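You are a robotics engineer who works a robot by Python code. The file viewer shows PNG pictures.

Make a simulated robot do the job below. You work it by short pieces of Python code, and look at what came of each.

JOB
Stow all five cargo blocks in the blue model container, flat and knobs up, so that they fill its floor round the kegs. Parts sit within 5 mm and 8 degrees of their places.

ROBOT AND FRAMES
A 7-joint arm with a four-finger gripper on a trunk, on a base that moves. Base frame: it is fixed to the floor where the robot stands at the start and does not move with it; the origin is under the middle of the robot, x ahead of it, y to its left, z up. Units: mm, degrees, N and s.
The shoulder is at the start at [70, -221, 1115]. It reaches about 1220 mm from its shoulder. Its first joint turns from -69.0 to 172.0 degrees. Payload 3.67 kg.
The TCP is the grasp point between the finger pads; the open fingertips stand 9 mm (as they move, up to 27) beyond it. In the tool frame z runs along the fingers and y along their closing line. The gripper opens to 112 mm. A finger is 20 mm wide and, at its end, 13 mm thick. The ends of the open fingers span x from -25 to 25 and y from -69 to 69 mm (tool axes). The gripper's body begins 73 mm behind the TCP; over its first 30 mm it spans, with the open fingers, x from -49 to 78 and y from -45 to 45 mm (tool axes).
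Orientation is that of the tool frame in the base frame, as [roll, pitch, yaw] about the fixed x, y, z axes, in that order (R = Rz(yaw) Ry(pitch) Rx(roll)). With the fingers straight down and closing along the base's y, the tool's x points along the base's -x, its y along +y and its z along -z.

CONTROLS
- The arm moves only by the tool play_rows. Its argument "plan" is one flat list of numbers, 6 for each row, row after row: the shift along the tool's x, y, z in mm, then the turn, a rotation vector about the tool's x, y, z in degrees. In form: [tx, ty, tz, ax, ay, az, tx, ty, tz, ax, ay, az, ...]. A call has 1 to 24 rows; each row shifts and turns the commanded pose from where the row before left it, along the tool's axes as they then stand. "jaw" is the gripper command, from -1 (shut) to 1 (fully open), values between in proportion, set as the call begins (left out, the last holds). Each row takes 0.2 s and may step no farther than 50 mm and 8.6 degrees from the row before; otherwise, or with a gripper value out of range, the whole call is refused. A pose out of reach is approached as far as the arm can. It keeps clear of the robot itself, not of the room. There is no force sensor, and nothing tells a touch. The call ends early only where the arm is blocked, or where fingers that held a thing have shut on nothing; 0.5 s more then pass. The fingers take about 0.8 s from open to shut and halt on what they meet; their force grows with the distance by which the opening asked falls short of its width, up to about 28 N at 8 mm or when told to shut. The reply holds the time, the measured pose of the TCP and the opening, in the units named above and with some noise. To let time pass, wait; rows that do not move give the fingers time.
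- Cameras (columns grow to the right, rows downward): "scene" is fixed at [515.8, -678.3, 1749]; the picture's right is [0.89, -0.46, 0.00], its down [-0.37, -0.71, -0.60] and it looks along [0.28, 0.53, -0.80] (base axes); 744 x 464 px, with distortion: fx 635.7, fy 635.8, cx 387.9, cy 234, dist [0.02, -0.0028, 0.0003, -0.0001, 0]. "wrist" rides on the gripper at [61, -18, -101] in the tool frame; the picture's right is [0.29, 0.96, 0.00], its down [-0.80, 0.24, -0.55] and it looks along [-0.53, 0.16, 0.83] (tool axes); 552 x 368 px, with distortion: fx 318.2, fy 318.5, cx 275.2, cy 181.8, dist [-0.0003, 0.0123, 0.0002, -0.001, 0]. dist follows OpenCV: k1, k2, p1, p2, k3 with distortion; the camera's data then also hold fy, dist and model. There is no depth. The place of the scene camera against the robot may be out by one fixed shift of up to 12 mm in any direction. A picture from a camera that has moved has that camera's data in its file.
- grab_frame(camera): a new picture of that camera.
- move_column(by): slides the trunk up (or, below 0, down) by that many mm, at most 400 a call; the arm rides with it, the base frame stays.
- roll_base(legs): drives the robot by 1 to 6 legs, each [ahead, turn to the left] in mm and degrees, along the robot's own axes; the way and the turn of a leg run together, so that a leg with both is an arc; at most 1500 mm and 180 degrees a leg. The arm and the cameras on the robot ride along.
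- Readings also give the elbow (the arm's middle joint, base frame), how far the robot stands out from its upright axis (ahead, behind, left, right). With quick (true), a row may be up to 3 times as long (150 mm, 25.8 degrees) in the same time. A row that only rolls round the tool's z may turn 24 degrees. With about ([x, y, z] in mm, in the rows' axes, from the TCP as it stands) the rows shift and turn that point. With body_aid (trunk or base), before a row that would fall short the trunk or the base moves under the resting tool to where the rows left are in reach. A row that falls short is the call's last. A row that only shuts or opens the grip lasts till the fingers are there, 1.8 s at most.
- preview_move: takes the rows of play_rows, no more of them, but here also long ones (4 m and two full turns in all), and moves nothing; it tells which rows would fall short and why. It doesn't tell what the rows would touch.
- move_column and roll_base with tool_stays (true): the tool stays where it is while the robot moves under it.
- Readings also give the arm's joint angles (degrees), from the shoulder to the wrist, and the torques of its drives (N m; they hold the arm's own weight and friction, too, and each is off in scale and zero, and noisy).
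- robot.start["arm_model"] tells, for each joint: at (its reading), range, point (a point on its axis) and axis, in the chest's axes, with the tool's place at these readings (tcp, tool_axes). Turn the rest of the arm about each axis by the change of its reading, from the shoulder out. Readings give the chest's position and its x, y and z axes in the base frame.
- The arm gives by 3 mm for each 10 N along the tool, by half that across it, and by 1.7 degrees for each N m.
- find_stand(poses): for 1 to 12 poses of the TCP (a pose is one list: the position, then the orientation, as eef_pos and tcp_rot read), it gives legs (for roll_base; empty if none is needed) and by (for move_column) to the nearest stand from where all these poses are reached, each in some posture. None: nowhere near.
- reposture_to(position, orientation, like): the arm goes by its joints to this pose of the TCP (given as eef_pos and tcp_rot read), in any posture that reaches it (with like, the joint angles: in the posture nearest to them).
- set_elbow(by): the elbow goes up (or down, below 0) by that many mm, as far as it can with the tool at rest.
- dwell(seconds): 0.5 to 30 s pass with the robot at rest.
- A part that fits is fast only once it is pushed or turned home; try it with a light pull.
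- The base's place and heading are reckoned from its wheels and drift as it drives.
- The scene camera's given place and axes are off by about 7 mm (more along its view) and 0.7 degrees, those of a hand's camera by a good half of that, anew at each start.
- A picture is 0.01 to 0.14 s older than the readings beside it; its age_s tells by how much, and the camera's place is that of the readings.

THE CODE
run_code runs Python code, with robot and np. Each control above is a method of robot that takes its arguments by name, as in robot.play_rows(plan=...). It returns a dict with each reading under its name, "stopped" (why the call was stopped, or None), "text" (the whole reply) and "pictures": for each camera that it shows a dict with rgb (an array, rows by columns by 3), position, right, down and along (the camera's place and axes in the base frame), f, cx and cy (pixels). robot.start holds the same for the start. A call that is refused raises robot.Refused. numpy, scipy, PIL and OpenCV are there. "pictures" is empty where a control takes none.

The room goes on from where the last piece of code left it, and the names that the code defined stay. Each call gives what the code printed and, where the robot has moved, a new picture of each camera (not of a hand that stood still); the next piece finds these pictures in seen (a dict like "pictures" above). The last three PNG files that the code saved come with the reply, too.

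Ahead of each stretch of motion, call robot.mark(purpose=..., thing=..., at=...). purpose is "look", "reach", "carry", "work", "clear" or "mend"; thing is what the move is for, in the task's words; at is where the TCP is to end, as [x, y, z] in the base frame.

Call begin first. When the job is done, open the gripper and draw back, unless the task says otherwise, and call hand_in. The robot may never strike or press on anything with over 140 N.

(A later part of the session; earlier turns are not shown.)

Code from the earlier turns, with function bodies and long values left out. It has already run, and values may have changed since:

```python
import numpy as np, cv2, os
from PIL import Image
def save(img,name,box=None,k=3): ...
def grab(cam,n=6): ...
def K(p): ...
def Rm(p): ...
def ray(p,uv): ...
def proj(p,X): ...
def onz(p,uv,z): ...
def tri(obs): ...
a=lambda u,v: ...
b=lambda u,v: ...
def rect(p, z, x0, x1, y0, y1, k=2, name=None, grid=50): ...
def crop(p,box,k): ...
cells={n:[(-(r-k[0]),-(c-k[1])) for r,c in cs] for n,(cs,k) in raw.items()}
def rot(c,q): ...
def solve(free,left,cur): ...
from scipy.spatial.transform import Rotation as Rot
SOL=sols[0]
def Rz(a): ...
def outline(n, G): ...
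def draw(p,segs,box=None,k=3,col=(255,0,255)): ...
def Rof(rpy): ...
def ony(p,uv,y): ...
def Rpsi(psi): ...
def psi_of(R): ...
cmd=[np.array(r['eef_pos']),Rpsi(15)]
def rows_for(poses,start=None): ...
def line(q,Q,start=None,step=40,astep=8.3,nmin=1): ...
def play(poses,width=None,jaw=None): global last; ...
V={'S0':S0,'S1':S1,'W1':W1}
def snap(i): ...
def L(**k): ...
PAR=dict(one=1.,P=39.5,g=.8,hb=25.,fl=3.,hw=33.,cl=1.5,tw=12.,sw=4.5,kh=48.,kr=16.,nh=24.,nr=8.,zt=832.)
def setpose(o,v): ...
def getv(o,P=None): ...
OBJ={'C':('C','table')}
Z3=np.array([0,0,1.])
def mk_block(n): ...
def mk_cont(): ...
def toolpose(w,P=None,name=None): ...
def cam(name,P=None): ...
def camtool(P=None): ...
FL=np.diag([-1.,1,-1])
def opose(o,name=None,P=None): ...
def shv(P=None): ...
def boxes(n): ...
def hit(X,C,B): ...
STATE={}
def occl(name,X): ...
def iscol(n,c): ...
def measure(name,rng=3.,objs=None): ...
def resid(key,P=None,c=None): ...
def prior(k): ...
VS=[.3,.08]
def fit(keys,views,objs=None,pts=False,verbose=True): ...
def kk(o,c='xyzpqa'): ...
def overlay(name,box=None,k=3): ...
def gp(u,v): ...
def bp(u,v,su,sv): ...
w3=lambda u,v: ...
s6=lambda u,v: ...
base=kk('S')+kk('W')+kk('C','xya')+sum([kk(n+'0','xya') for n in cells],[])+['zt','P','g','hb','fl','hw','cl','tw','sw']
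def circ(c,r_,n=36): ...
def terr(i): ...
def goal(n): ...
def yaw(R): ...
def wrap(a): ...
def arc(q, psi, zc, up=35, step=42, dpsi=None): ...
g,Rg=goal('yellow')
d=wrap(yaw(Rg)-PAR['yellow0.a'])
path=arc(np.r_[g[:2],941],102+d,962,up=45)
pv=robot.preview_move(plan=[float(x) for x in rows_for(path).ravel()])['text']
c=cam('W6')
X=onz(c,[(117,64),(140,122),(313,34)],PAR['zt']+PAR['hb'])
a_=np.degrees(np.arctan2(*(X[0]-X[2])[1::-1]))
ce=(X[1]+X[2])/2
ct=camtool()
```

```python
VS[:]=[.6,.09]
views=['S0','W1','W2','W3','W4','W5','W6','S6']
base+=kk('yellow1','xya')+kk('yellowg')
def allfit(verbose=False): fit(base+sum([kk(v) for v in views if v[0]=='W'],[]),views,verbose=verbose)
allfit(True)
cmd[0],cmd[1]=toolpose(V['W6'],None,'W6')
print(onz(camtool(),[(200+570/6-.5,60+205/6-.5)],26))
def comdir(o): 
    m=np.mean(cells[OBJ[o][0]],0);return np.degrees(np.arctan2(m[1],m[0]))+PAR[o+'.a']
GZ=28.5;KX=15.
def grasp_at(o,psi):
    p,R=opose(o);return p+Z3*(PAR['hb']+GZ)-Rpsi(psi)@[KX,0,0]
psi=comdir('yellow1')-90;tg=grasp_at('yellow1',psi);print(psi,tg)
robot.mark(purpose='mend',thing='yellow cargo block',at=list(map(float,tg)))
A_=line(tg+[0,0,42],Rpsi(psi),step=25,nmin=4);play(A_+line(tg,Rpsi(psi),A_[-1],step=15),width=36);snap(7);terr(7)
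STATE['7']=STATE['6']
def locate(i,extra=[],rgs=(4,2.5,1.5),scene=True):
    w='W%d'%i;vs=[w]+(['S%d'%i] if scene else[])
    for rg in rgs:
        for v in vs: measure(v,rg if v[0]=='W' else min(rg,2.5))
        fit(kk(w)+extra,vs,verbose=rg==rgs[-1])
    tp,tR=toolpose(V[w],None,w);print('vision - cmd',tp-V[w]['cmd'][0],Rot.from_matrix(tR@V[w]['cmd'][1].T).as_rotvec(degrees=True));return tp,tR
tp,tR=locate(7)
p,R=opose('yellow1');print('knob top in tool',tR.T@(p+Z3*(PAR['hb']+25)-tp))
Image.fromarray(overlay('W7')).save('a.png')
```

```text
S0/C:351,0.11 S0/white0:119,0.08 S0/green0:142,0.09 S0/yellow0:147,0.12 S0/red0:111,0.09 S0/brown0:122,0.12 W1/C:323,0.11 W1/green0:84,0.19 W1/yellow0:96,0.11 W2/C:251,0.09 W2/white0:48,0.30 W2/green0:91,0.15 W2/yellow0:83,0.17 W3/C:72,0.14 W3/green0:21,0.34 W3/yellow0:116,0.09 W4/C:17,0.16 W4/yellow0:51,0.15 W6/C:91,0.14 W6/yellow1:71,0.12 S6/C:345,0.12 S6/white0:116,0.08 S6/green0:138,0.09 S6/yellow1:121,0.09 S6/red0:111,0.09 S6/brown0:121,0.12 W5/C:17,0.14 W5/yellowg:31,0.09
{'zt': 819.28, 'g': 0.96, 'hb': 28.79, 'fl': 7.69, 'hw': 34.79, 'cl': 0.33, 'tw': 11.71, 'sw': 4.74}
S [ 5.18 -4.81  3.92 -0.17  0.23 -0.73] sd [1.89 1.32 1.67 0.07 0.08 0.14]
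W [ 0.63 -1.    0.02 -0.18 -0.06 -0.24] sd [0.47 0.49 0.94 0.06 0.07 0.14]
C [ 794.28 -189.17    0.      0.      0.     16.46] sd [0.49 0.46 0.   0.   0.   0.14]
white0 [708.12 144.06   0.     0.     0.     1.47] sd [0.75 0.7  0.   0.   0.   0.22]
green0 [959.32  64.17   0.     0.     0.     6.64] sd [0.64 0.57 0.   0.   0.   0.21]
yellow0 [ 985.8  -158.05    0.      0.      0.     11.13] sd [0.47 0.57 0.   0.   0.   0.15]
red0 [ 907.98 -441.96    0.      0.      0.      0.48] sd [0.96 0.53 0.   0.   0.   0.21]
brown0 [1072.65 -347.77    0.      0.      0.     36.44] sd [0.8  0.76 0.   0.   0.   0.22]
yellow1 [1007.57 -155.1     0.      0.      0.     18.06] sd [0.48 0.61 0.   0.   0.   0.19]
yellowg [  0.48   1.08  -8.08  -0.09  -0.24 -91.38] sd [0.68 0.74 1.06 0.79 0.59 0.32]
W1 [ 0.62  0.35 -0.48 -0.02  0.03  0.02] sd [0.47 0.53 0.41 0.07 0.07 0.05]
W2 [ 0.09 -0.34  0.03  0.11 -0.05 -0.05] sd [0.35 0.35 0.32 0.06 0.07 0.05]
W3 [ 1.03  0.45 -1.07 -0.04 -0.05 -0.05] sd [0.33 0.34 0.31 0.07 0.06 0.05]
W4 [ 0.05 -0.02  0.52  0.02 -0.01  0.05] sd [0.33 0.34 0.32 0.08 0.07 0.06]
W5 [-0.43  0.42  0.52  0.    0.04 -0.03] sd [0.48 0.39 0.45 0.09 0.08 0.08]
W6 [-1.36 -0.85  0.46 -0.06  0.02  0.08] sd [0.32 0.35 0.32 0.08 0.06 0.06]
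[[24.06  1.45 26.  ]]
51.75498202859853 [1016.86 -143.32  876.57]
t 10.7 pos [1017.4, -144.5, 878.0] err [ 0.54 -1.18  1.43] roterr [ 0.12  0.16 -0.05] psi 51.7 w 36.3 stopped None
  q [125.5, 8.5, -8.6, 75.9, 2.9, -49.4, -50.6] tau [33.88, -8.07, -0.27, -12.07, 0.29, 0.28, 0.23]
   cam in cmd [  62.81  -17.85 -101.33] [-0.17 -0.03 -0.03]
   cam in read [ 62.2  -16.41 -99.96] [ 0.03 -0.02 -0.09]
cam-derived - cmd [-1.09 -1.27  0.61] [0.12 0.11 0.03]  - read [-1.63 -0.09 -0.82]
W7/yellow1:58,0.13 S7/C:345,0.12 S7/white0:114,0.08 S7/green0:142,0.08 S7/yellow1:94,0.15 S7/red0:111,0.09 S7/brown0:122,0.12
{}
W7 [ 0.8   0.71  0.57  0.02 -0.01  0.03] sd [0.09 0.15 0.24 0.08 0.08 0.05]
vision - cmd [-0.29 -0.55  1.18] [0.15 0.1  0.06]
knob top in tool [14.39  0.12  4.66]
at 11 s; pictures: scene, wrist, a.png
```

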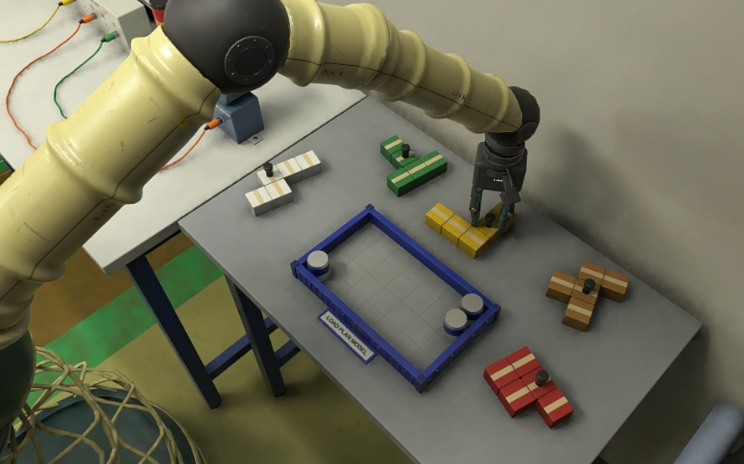

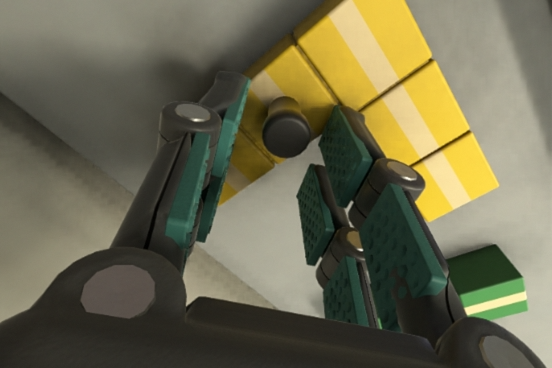

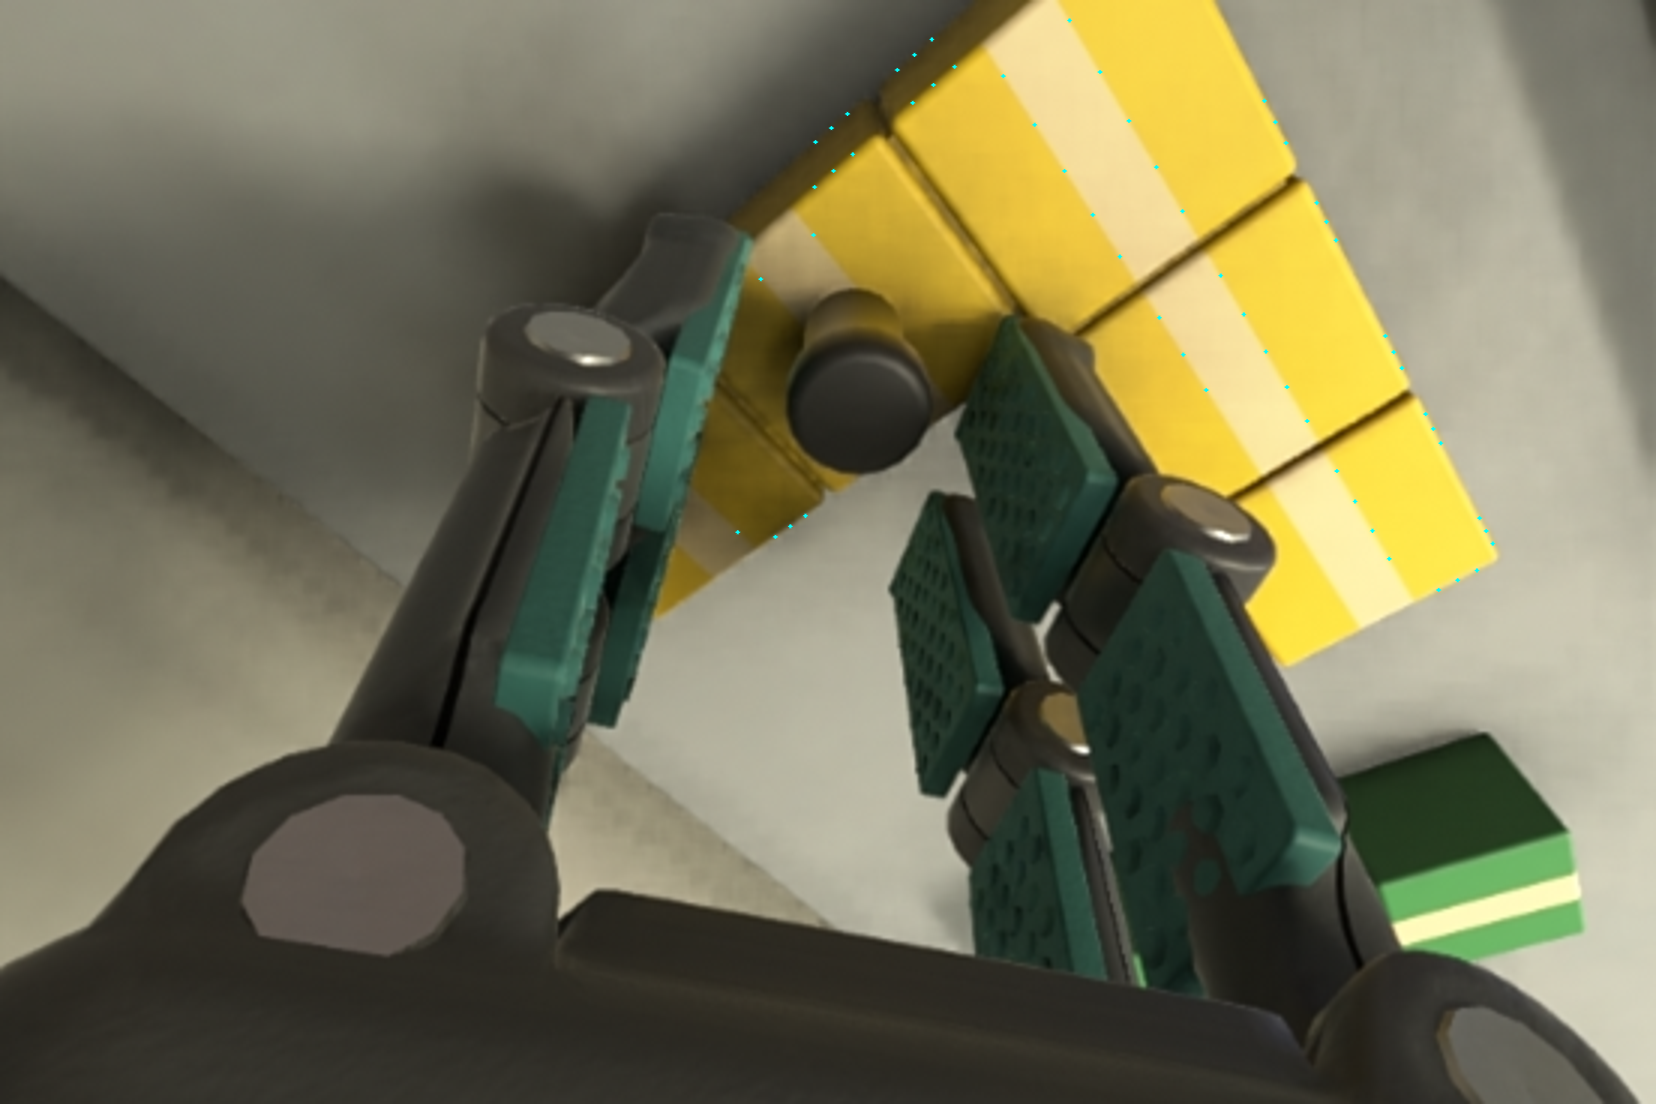

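```python
q=cmd[0]-[0,0,2]
play([(q,cmd[1])]*4,jaw=-1);snap(8)
def inhand(i,n,init):
    o='%s_h%d'%(n,i);OBJ[o]=(n,'hand');setpose(o,init)
    STATE[str(i)]=[x for x in CUR if OBJ[x][0]!=n]+[o]
    tp,tR=locate(i,kk(o));p,R=opose(o,'W%d'%i)
    print('block world',p,'yaw %.2f'%yaw(R),'tilt',np.degrees(R[:2,2]));return o,p,R,tp,tR
CUR=list(STATE['7'])
o,p,R,tp,tR=inhand(8,'yellow',[-14.4,.5,-2.7,0,0,PAR['yellow1.a']-psi])
robot.mark(purpose='carry',thing='yellow cargo block',at=[float(g[0]),float(g[1]),884.])
play(line(cmd[0]+[0,0,10],cmd[1],step=5));snap(9)
o,p,R,tp,tR=inhand(9,'yellow',getv(o))
Image.fromarray(overlay('W8')).save('a.png');Image.fromarray(overlay('W9')).save('b.png')
```

```text
t 11.6 pos [1017.4, -144.4, 877.9] err [ 0.54 -1.08  3.33] roterr [-0.02  0.14 -0.06] psi 51.7 w 17.2 stopped None
  q [125.5, 8.4, -8.6, 75.8, 2.9, -49.4, -50.4] tau [32.13, -7.12, -0.54, -10.87, 0.34, 0.52, 0.08]
   cam in cmd [  61.56  -18.78 -103.13] [-0.02 -0.05  0.03]
   cam in read [ 61.21 -17.57 -99.72] [ 0.08 -0.15 -0.03]
W8/yellow_h8:60,0.08 S8/C:345,0.12 S8/white0:114,0.08 S8/green0:142,0.08 S8/red0:111,0.10 S8/brown0:122,0.12 S8/yellow_h8:93,0.10
{}
W8 [-0.27  0.4   0.13  0.01  0.01 -0.01] sd [0.4  0.42 0.51 0.09 0.09 0.09]
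yellow_h8 [-13.93   0.78  -5.22   0.34   0.65 -33.76] sd [0.42 0.2  1.15 0.6  0.84 0.06]
vision - cmd [ 0.43 -0.62  2.52] [ 0.06 -0.01 -0.04]
block world [1007.42 -154.62  818.07] yaw 17.96 tilt [0.66 0.25]
t 13.2 pos [1016.3, -143.3, 884.6] err [-0.56  0.02  0.03] roterr [ 0.14  0.02 -0.05] psi 51.7 w 17.2 stopped None
  q [126.3, 8.4, -8.6, 76.3, 2.8, -49.6, -50.5] tau [36.54, -8.49, -0.77, -13.98, 0.31, -0.1, 0.14]
   cam in cmd [  62.48  -18.1  -101.23] [-0.15 -0.1  -0.01]
   cam in read [  61.96  -18.44 -101.34] [-0.05  0.   -0.06]
W9/yellow_h9:60,0.06 S9/C:345,0.12 S9/white0:114,0.07 S9/green0:142,0.09 S9/red0:111,0.09 S9/brown0:122,0.12 S9/yellow_h9:93,0.14
{}
W9 [-0.1  -0.13 -0.15 -0.   -0.01  0.  ] sd [0.39 0.41 0.51 0.09 0.09 0.09]
yellow_h9 [-13.9    0.79  -5.36   0.37   0.71 -33.76] sd [0.43 0.2  1.18 0.62 0.87 0.06]
vision - cmd [-0.67 -1.22  0.43] [0.17 0.05 0.01]
block world [1006.24 -155.11  825.83] yaw 18.01 tilt [0.78 0.16]
at 13 s; pictures: scene, wrist, a.png, b.png
```

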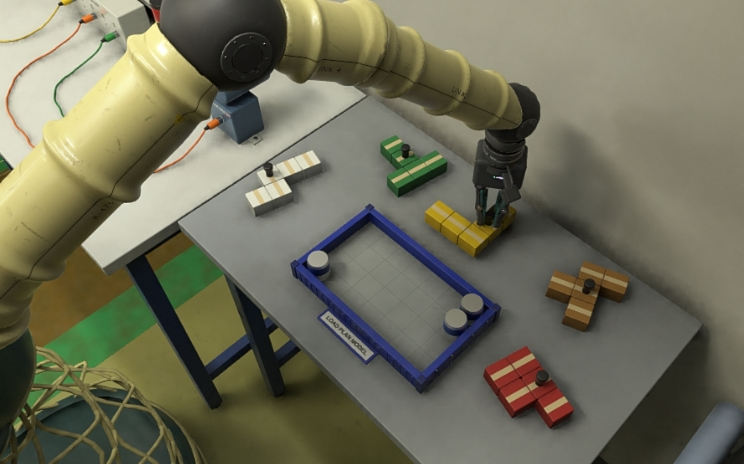

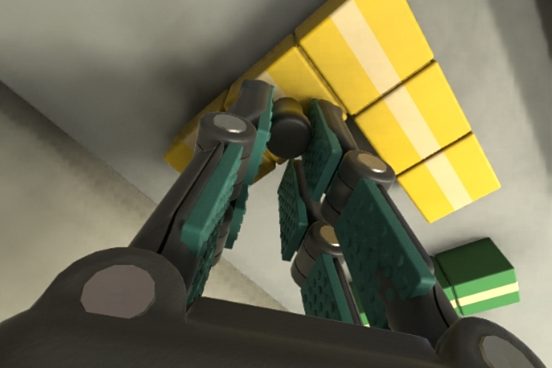

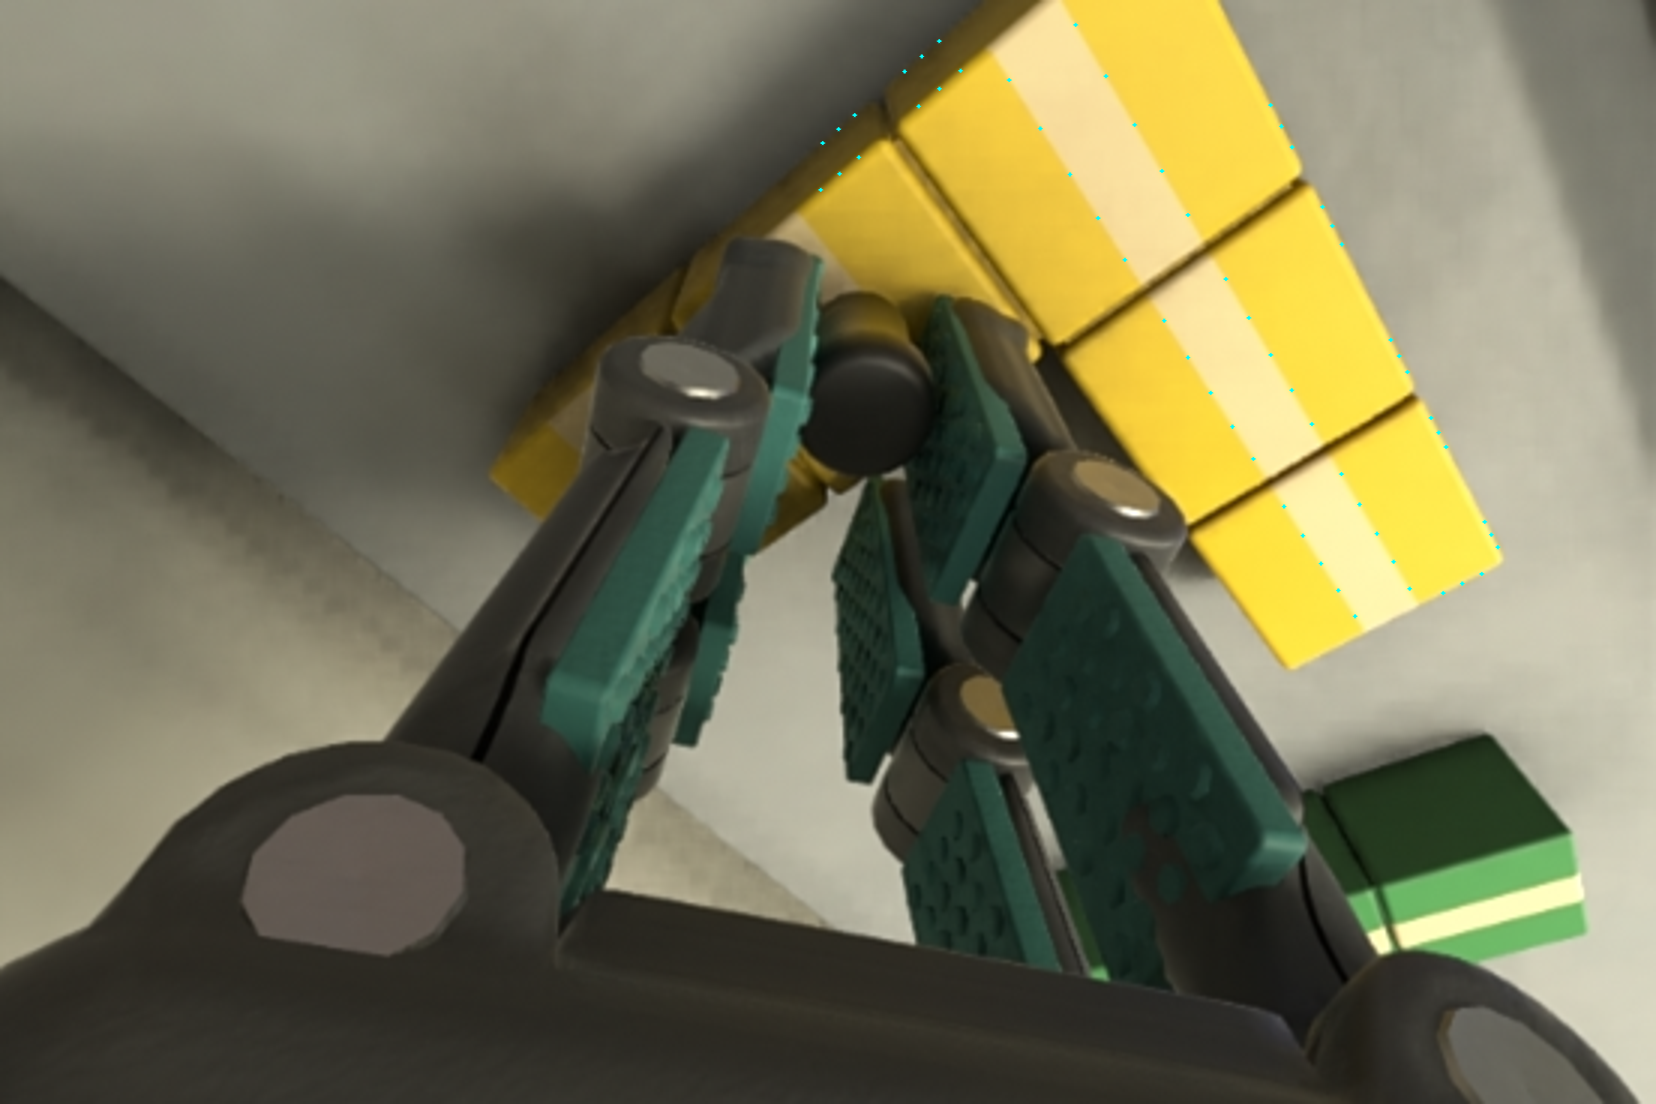

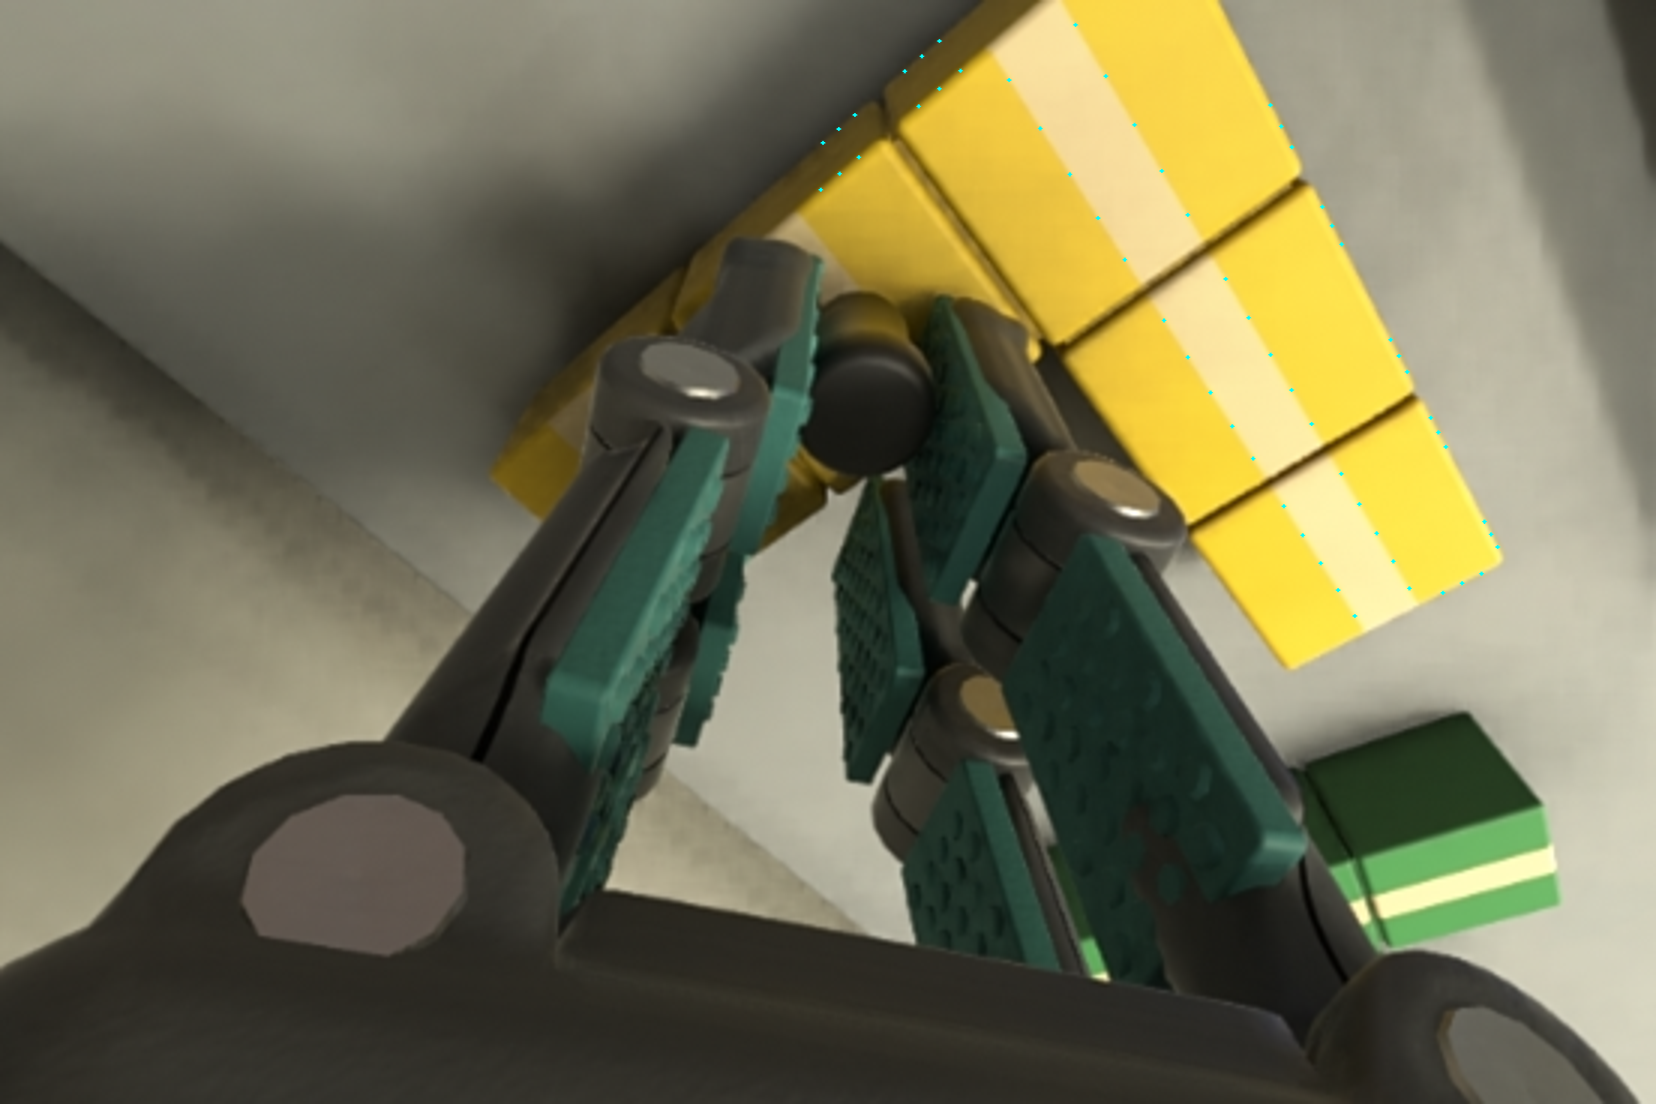

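```python
PAR['yellow_h8.p']=PAR['yellow_h8.q']=0.
fit(kk('yellow_h8','xyza')+kk('W8'),['W8','S8'])
def tool_for(o,pb,Rb):
    v=getv(o);R=Rot.from_rotvec([v[3],v[4],0],degrees=True).as_matrix()@Rz(v[5]);p=v[:3]-R@Z3*(PAR['hb']+PAR['nh'])
    H=Rb@R.T;return pb-H@p,H@FL
g,Rg=goal('yellow');tq,tQ=tool_for('yellow_h8',g,Rg);print(tq,psi_of(tQ))
d=(psi_of(tQ)-psi_of(cmd[1]))%360-360;print(d)
path=arc(tq+[0,0,52],psi_of(tQ),955,up=36,dpsi=d)
pv=robot.preview_move(plan=[float(x) for x in rows_for(path).ravel()])['text'];print(len(path),pv)
if 'every row' in pv:
    robot.mark(purpose='carry',thing='yellow cargo block',at=list(map(float,tq)))
    play(path);snap(10)
    o,p,R,tp,tR=inhand(10,'yellow',getv('yellow_h9'))
    print('to goal',g-p,wrap(yaw(Rg)-yaw(R)))
    Image.fromarray(overlay('W10')).save('a.png')
```

```text
W8/yellow_h8:60,0.11 S8/C:345,0.12 S8/white0:114,0.08 S8/green0:142,0.08 S8/red0:111,0.10 S8/brown0:122,0.12 S8/yellow_h8:93,0.13
{}
yellow_h8 [-14.26   0.87  -4.6    0.     0.   -33.76] sd [0.09 0.14 0.25 0.6  0.84 0.06]
W8 [-0.38  0.38  0.07  0.01  0.01 -0.  ] sd [0.33 0.41 0.5  0.09 0.09 0.09]
[769.67 -78.82 885.36] -129.7741031652359
-181.52908519383445
24 every row is in reach
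t 18.5 pos [769.9, -79.2, 936.2] err [ 0.23 -0.38 -1.16] roterr [ 0.13  0.15 -0.03] psi -129.8 w 17.2 stopped None
  q [146.6, -12.4, -14.7, 115.6, 31.1, -37.8, 113.4] tau [27.07, 2.31, -5.14, -9.91, 0.19, -0.01, 0.05]
   cam in cmd [  60.23  -16.78 -101.94] [ 0.3   0.08 -0.02]
   cam in read [  60.36  -17.59 -103.04] [ 0.1   0.08 -0.05]
W10/C:25,0.16 W10/yellow_h10:60,0.07 S10/C:255,0.11 S10/white0:73,0.06 S10/green0:136,0.09 S10/red0:111,0.10 S10/brown0:122,0.12 S10/yellow_h10:106,0.14
{}
W10 [-0.51  0.39 -0.01  0.01  0.02 -0.02] sd [0.26 0.18 0.48 0.09 0.09 0.06]
yellow_h10 [-14.38   0.66  -4.45  -0.02  -0.01 -33.75] sd [0.24 0.16 0.56 0.29 0.45 0.07]
vision - cmd [-0.75 -0.37  0.96] [ 0.26  0.21 -0.  ]
block world [778.4  -68.3  880.09] yaw -163.52 tilt [ 0.22 -0.26]
to goal [  1.05  -0.12 -53.12] -0.013588473557831549
at 19 s; pictures: scene, wrist, a.png
```

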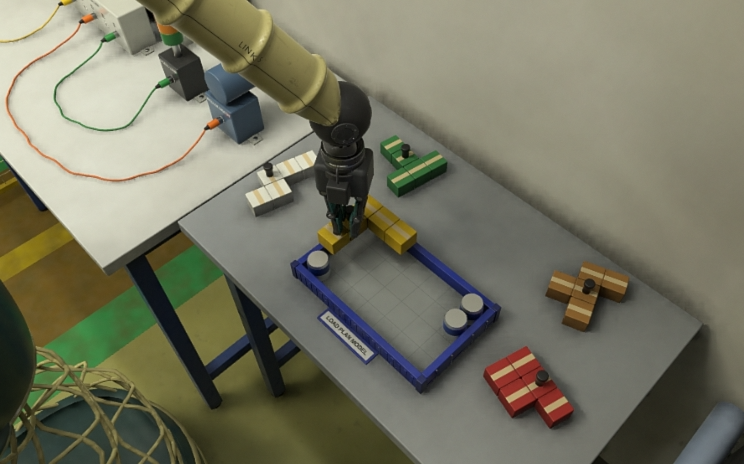

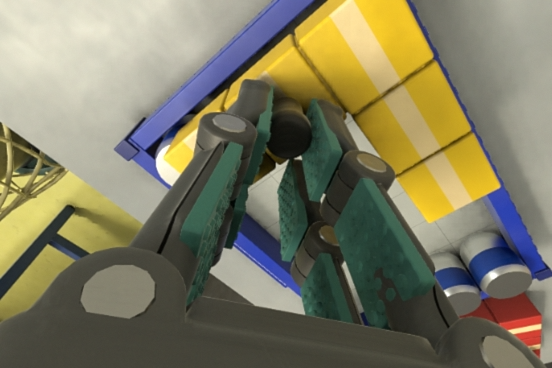

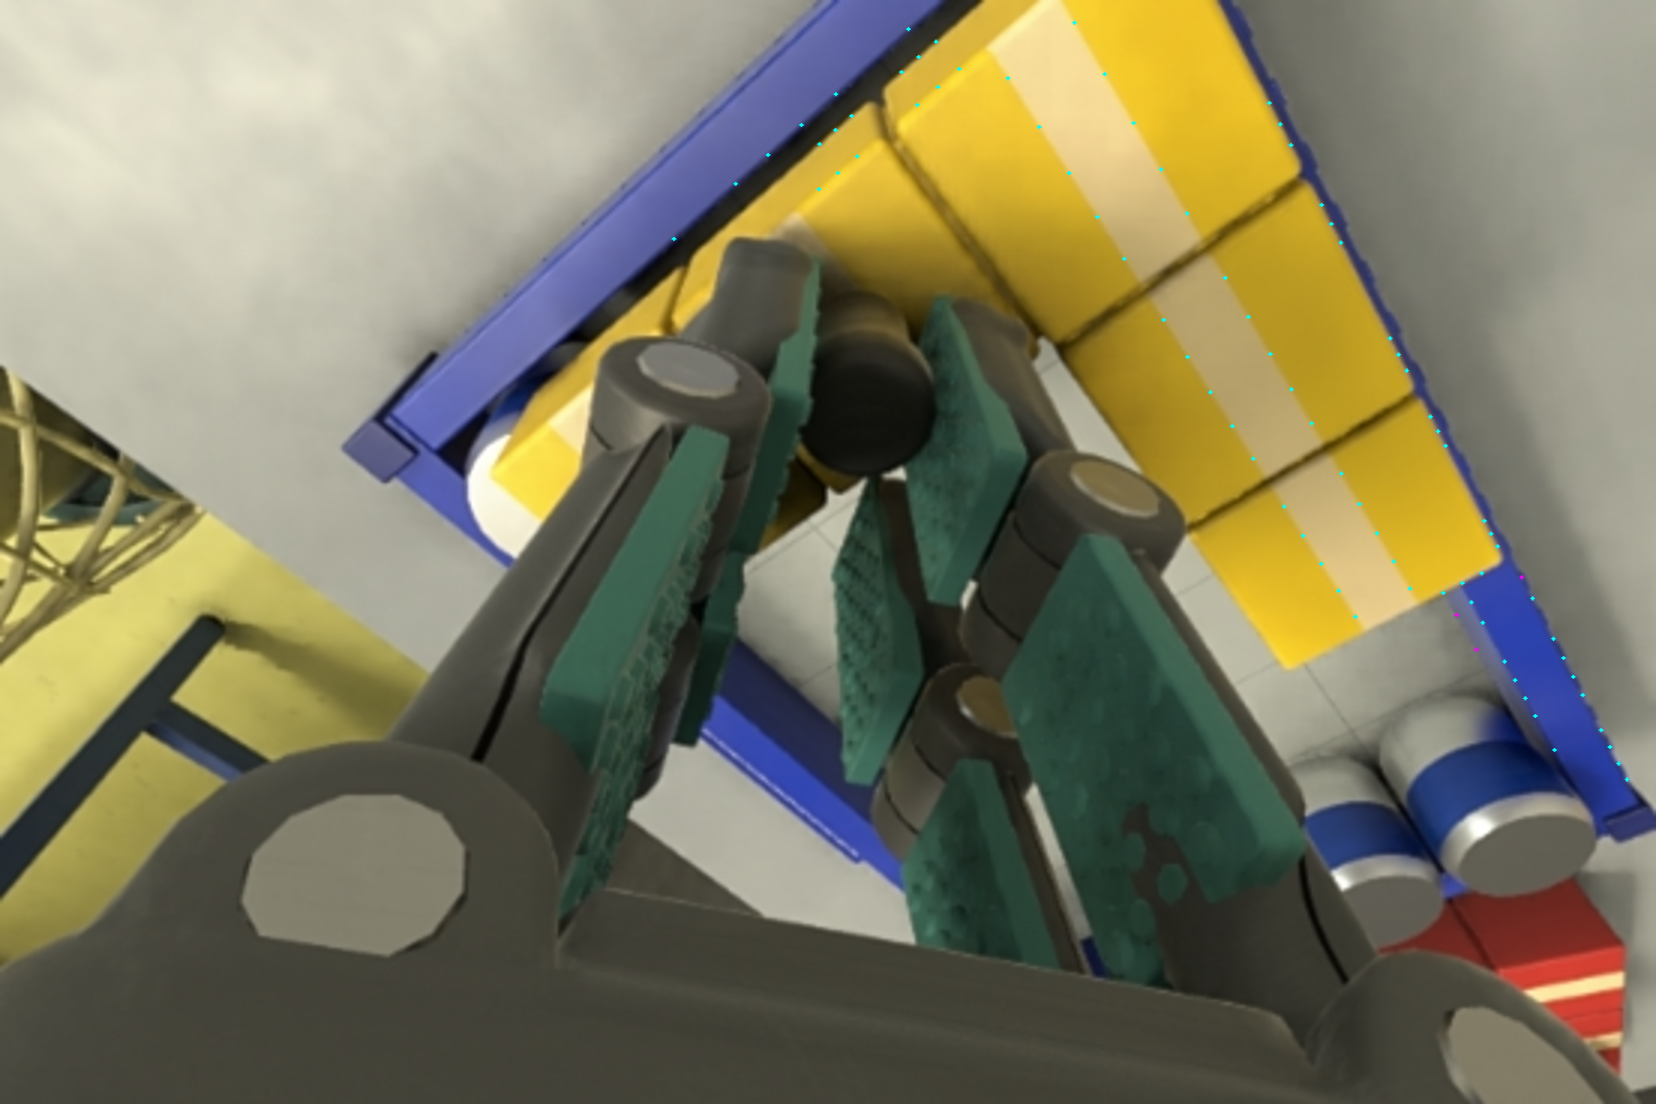

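```python
def rel(n,p,R):
    g,Rg=goal(n);pc,Rc=opose('C');e=Rc.T@(p-g);a=wrap(yaw(R)-yaw(Rg));print(n,'off goal (u,v,z)',e,'yaw %.2f'%a,'tilt',np.degrees((Rc.T@R)[:2,2]));return e,a
play(line(cmd[0]+[.6,-.2,-21],cmd[1],step=8));snap(11)
o,p,R,tp,tR=inhand(11,'yellow',getv(o));rel('yellow',p,R)
Image.fromarray(overlay('W11')).save('a.png')
```

```text
t 19.5 pos [770.1, -79.4, 917.4] err [-0.17 -0.38  1.04] roterr [ 0.2   0.09 -0.03] psi -129.8 w 17.2 stopped None
  q [144.8, -11.7, -14.3, 115.8, 31.8, -35.6, 112.7] tau [27.43, 2.64, -5.1, -9.74, 0.3, 0.18, 0.13]
   cam in cmd [  60.02  -17.65 -102.44] [ 0.18  0.24 -0.01]
   cam in read [  60.59  -18.14 -101.23] [-0.02  0.14 -0.03]
W11/C:38,0.26 W11/yellow_h11:60,0.08 S11/C:243,0.12 S11/white0:73,0.06 S11/green0:136,0.09 S11/red0:111,0.10 S11/brown0:122,0.12 S11/yellow_h11:99,0.13
{}
W11 [-0.17 -0.18 -0.08  0.01  0.03 -0.04] sd [0.21 0.16 0.45 0.09 0.09 0.06]
yellow_h11 [-14.44   0.68  -4.12  -0.18  -0.13 -33.74] sd [0.24 0.16 0.54 0.28 0.44 0.07]
vision - cmd [-0.87 -0.45  1.25] [ 0.31  0.01 -0.03]
block world [778.94 -68.48 859.75] yaw -163.54 tilt [ 0.23 -0.33]
yellow off goal (u,v,z) [-0.51  0.09 32.79] yaw -0.00 tilt [ 0.13 -0.38]
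at 19 s; pictures: scene, wrist, a.png
```

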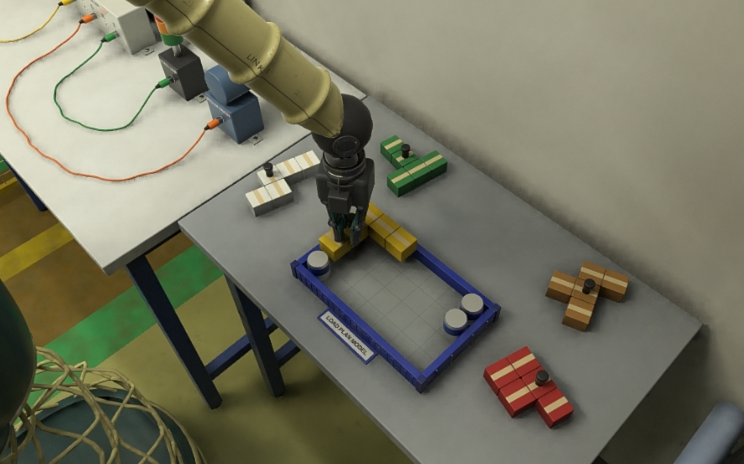

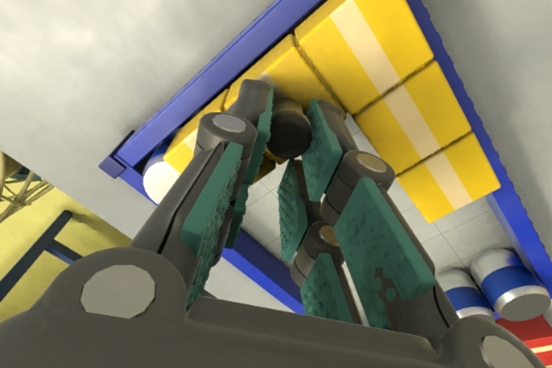

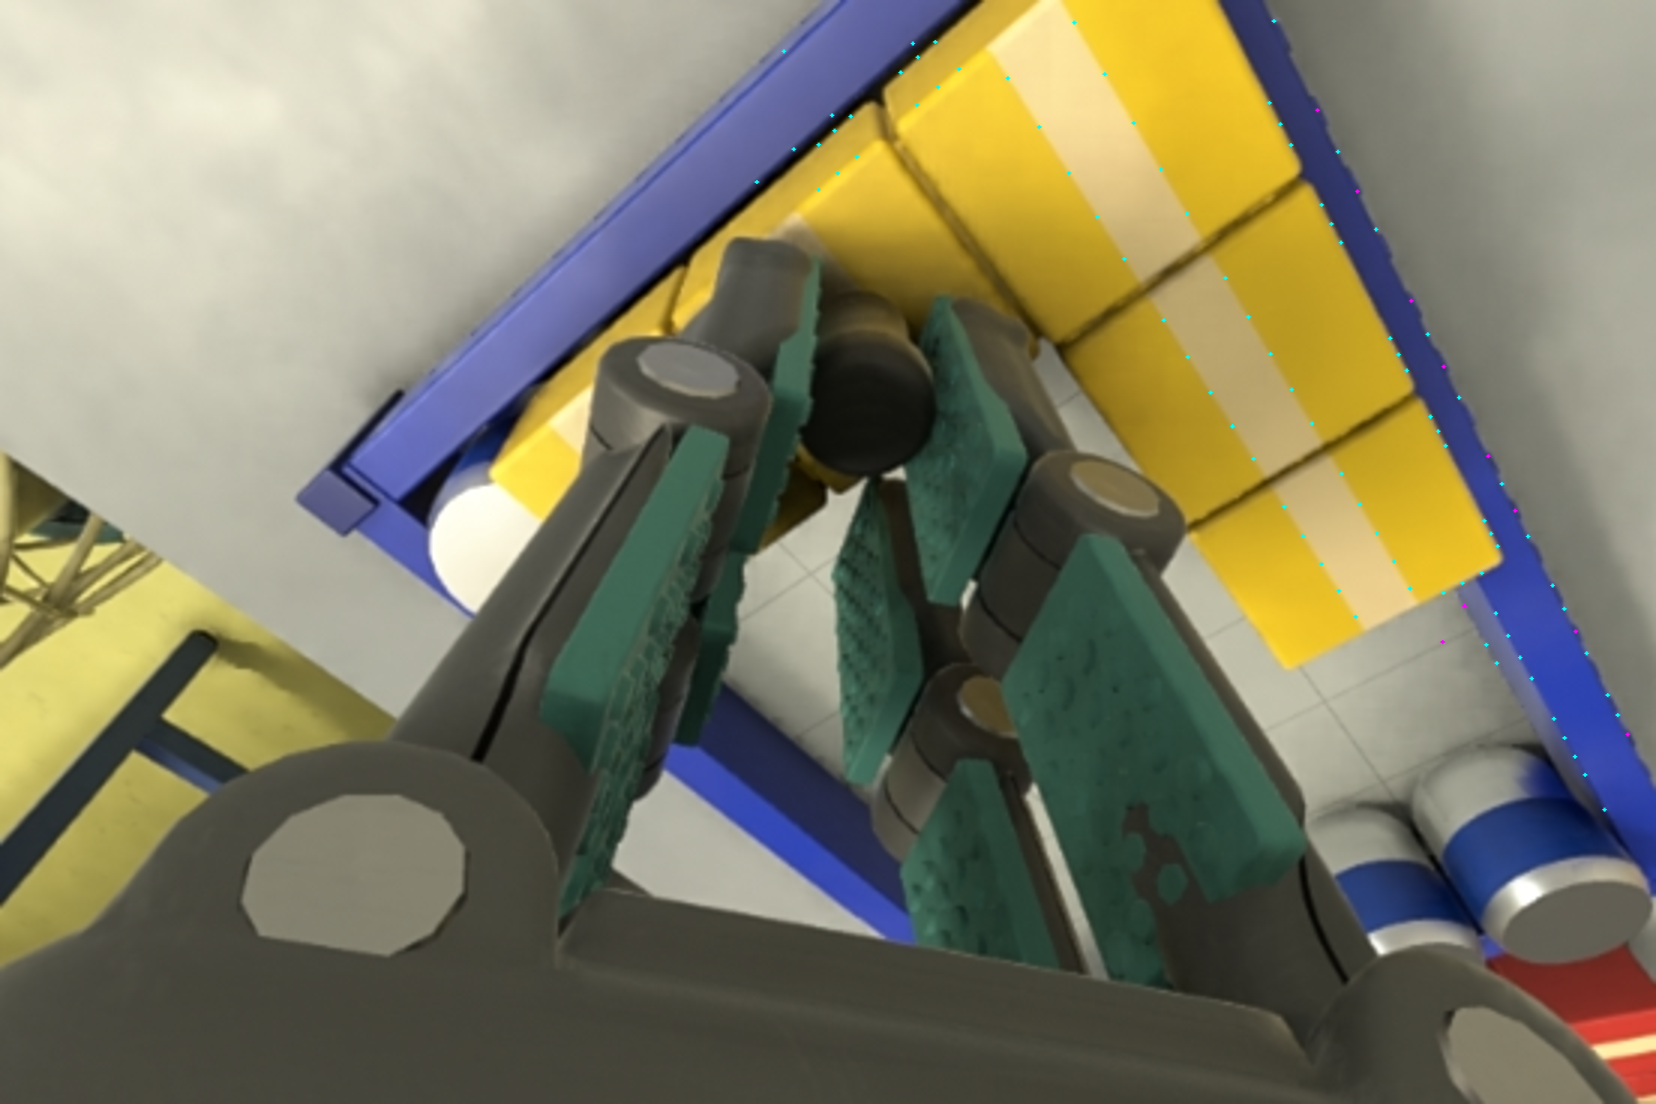

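```python
pc,Rc=opose('C')
play(line(cmd[0]+[0,0,-12],cmd[1],step=5));snap(12)
o,p,R,tp,tR=inhand(12,'yellow',getv(o));e,a_=rel('yellow',p,R)
if e[2]<23.5 and np.degrees(np.linalg.norm(R[:2,2]))<1.5:
    play(line(cmd[0]+Rc@[.5-e[0],.5-e[1],-e[2]-.3],cmd[1],step=6));snap(13)
    o,p,R,tp,tR=inhand(13,'yellow',getv(o));e,a_=rel('yellow',p,R)
    Image.fromarray(overlay('W13')).save('a.png')
```

```text
t 20.6 pos [769.4, -80.5, 904.3] err [-0.87 -1.48 -0.06] roterr [ 0.2   0.09 -0.03] psi -129.8 w 17.2 stopped None
  q [143.7, -11.4, -13.9, 115.8, 32.2, -34.3, 112.4] tau [27.2, 2.8, -5.43, -9.81, 0.38, 0.02, 0.09]
   cam in cmd [  61.63  -17.43 -102.24] [ 0.18  0.24 -0.03]
   cam in read [  63.49  -18.1  -102.13] [-0.02  0.14 -0.06]
W12/C:40,0.23 W12/yellow_h12:54,0.08 S12/C:241,0.11 S12/white0:73,0.06 S12/green0:136,0.09 S12/red0:111,0.09 S12/brown0:122,0.11 S12/yellow_h12:100,0.16
{}
W12 [-1.69 -0.23 -0.56 -0.01  0.05 -0.06] sd [0.2  0.15 0.42 0.08 0.09 0.06]
yellow_h12 [-14.39   0.65  -4.45  -0.05  -0.05 -33.73] sd [0.25 0.17 0.55 0.29 0.48 0.07]
vision - cmd [-1.16  0.58  0.58] [ 0.29  0.03 -0.02]
block world [778.73 -67.51 846.74] yaw -163.53 tilt [ 0.1  -0.29]
yellow off goal (u,v,z) [-0.44  1.08 19.77] yaw 0.01 tilt [ 0.02 -0.3 ]
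t 21.7 pos [770.3, -80.5, 884.7] err [-1.04 -1.18  0.42] roterr [ 0.2   0.09 -0.03] psi -129.8 w 17.2 stopped None
  q [142.0, -10.7, -13.5, 115.7, 32.8, -32.4, 111.9] tau [27.35, 2.56, -4.69, -8.57, 0.36, 0.02, 0.12]
   cam in cmd [  60.45  -18.23 -102.92] [0.21 0.23 0.07]
   cam in read [  62.19  -18.57 -102.33] [0.01 0.13 0.04]
W13/C:44,0.45 W13/yellow_h13:54,0.09 S13/C:252,0.10 S13/white0:74,0.05 S13/green0:134,0.09 S13/red0:111,0.10 S13/brown0:122,0.12 S13/yellow_h13:90,0.10
{}
W13 [-0.03 -0.65 -0.46  0.02  0.03  0.  ] sd [0.17 0.15 0.36 0.08 0.09 0.07]
yellow_h13 [-14.33   0.6   -4.1    0.08   0.1  -33.68] sd [0.26 0.17 0.56 0.3  0.5  0.07]
vision - cmd [-1.02 -0.18  1.35] [ 0.33  0.05 -0.06]
block world [780.03 -68.52 827.79] yaw -163.51 tilt [-0.08 -0.35]
yellow off goal (u,v,z) [ 0.52 -0.26  0.83] yaw 0.02 tilt [-0.18 -0.32]
at 22 s; pictures: scene, wrist, a.png
```

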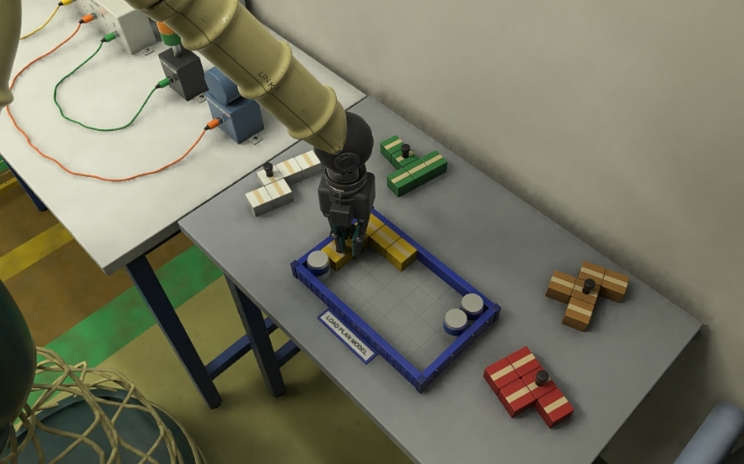

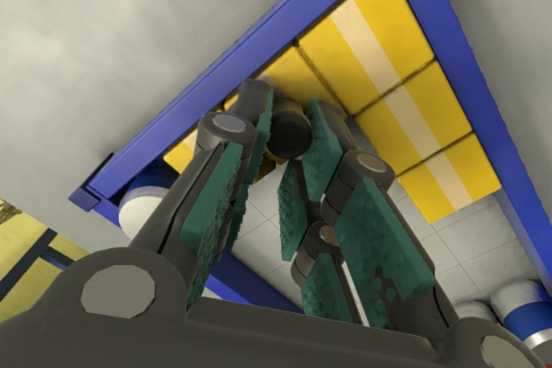

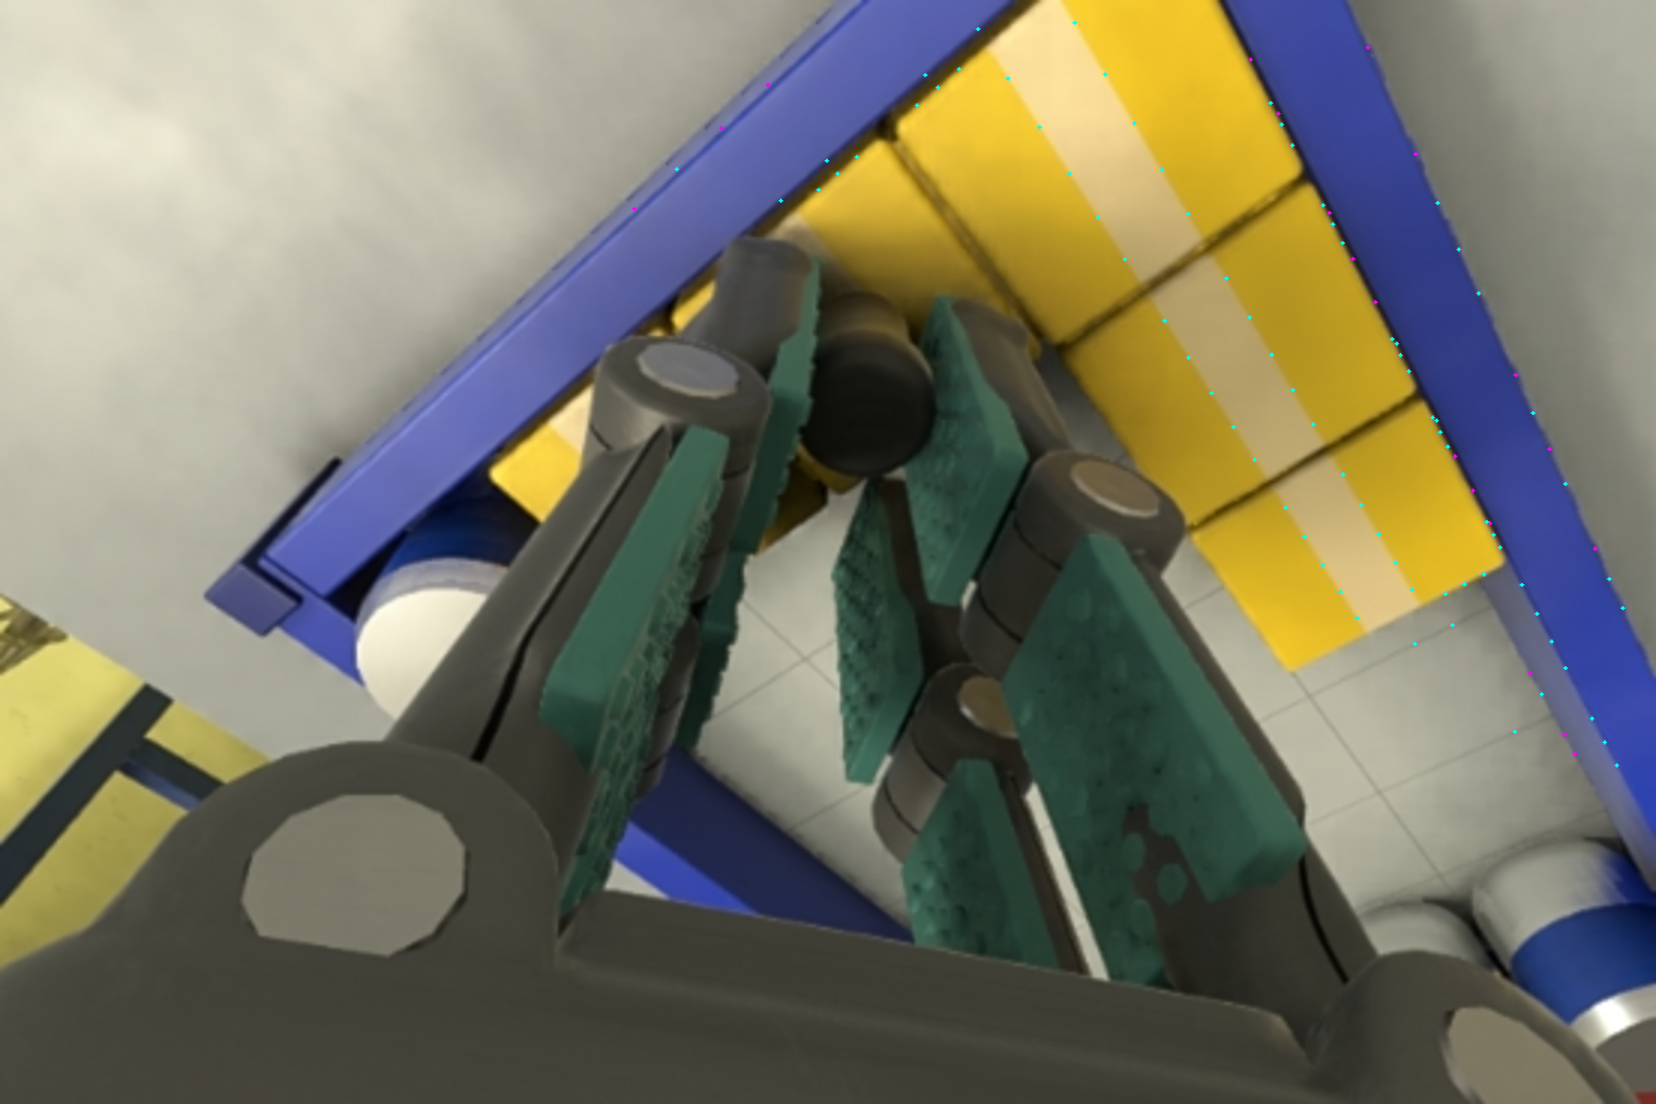

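```python
def release(n,width=32):
    robot.mark(purpose='clear',thing=n+' cargo block',at=list(map(float,cmd[0])))
    play([(cmd[0].copy(),cmd[1].copy())],width=width)
    g,Rg=goal(n);OBJ[n+'F']=(n,'floor');setpose(n+'F',[g[0],g[1],0,0,0,yaw(Rg)])
    CUR[:]=[x for x in CUR if OBJ[x][0]!=n]+[n+'F']
GZ=29.
def reach(o,psi,i,zc=955):
    n=OBJ[o][0];tg=grasp_at(o,psi)
    path=arc(tg+[0,0,36],psi,zc,up=32,dpsi=psi-psi_of(cmd[1]))
    path+=[(tg+[0,0,z],Rpsi(psi)) for z in(18,6,0)]
    pv=robot.preview_move(plan=[float(x) for x in rows_for(path).ravel()])['text'];print(len(path),pv,tg,psi)
    assert 'every row' in pv
    robot.mark(purpose='reach',thing=n+' cargo block',at=list(map(float,tg)))
    play(path);snap(i);STATE[str(i)]=list(CUR)
    tp,tR=locate(i,sum([kk(x,'xya') for x in CUR if x[-1]=='F'][-1:],[]))
    p,R=opose(o);kt=tR.T@(p+Z3*(PAR['hb']+25)-tp);print('knob top in tool',kt)
    for x in CUR:
        if x[-1]=='F': rel(x[:-1],*opose(x))
    Image.fromarray(overlay('W%d'%i)).save('a.png');Image.fromarray(overlay('S%d'%i,(280,180,520,400),5)).save('b.png')
    return kt
release('yellow')
psi=wrap(comdir('red0')+90)
kt=reach('red0',psi,14)
```

```text
t 22.3 pos [770.4, -80.6, 884.8] err [-0.94 -1.28  0.52] roterr [ 0.2   0.09 -0.03] psi -129.8 w 32.0 stopped None
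  q [141.9, -10.7, -13.5, 115.7, 32.8, -32.4, 111.8] tau [27.26, 1.1, -4.54, -8.09, 0.26, 0.05, 0.11]
17 every row is in reach [ 901.38 -455.43  877.07] -116.08537592383175
t 26.3 pos [899.5, -455.9, 877.5] err [-1.88 -0.47  0.43] roterr [0.   0.   0.19] psi -115.9 w 32.0 stopped None
  q [134.0, 20.3, -30.6, 89.3, 13.5, -42.8, 85.6] tau [26.48, -22.35, -2.96, -10.6, 0.28, 0.39, -0.01]
   cam in cmd [  61.47  -19.83 -101.13] [ 0.05  0.09 -0.22]
   cam in read [  62.78  -18.14 -100.7 ] [ 0.05  0.09 -0.04]
W14/red0:38,0.10 S14/C:272,0.11 S14/white0:87,0.11 S14/red0:66,0.15 S14/yellowF:135,0.09 S14/brown0:1,0.06
{}
W14 [-0.39  0.9   0.8   0.01  0.01 -0.01] sd [0.1  0.08 0.21 0.09 0.09 0.07]
yellowF [ 780.07  -67.93    0.      0.      0.   -163.83] sd [0.2  0.25 0.   0.   0.   0.21]
vision - cmd [-2.01  2.35  1.03] [0.11 0.02 0.22]
knob top in tool [13.75  2.9   5.04]
yellow off goal (u,v,z) [0.73 0.3  0.  ] yaw -0.29 tilt [0. 0.]
at 26 s; pictures: scene, wrist, a.png, b.png
```

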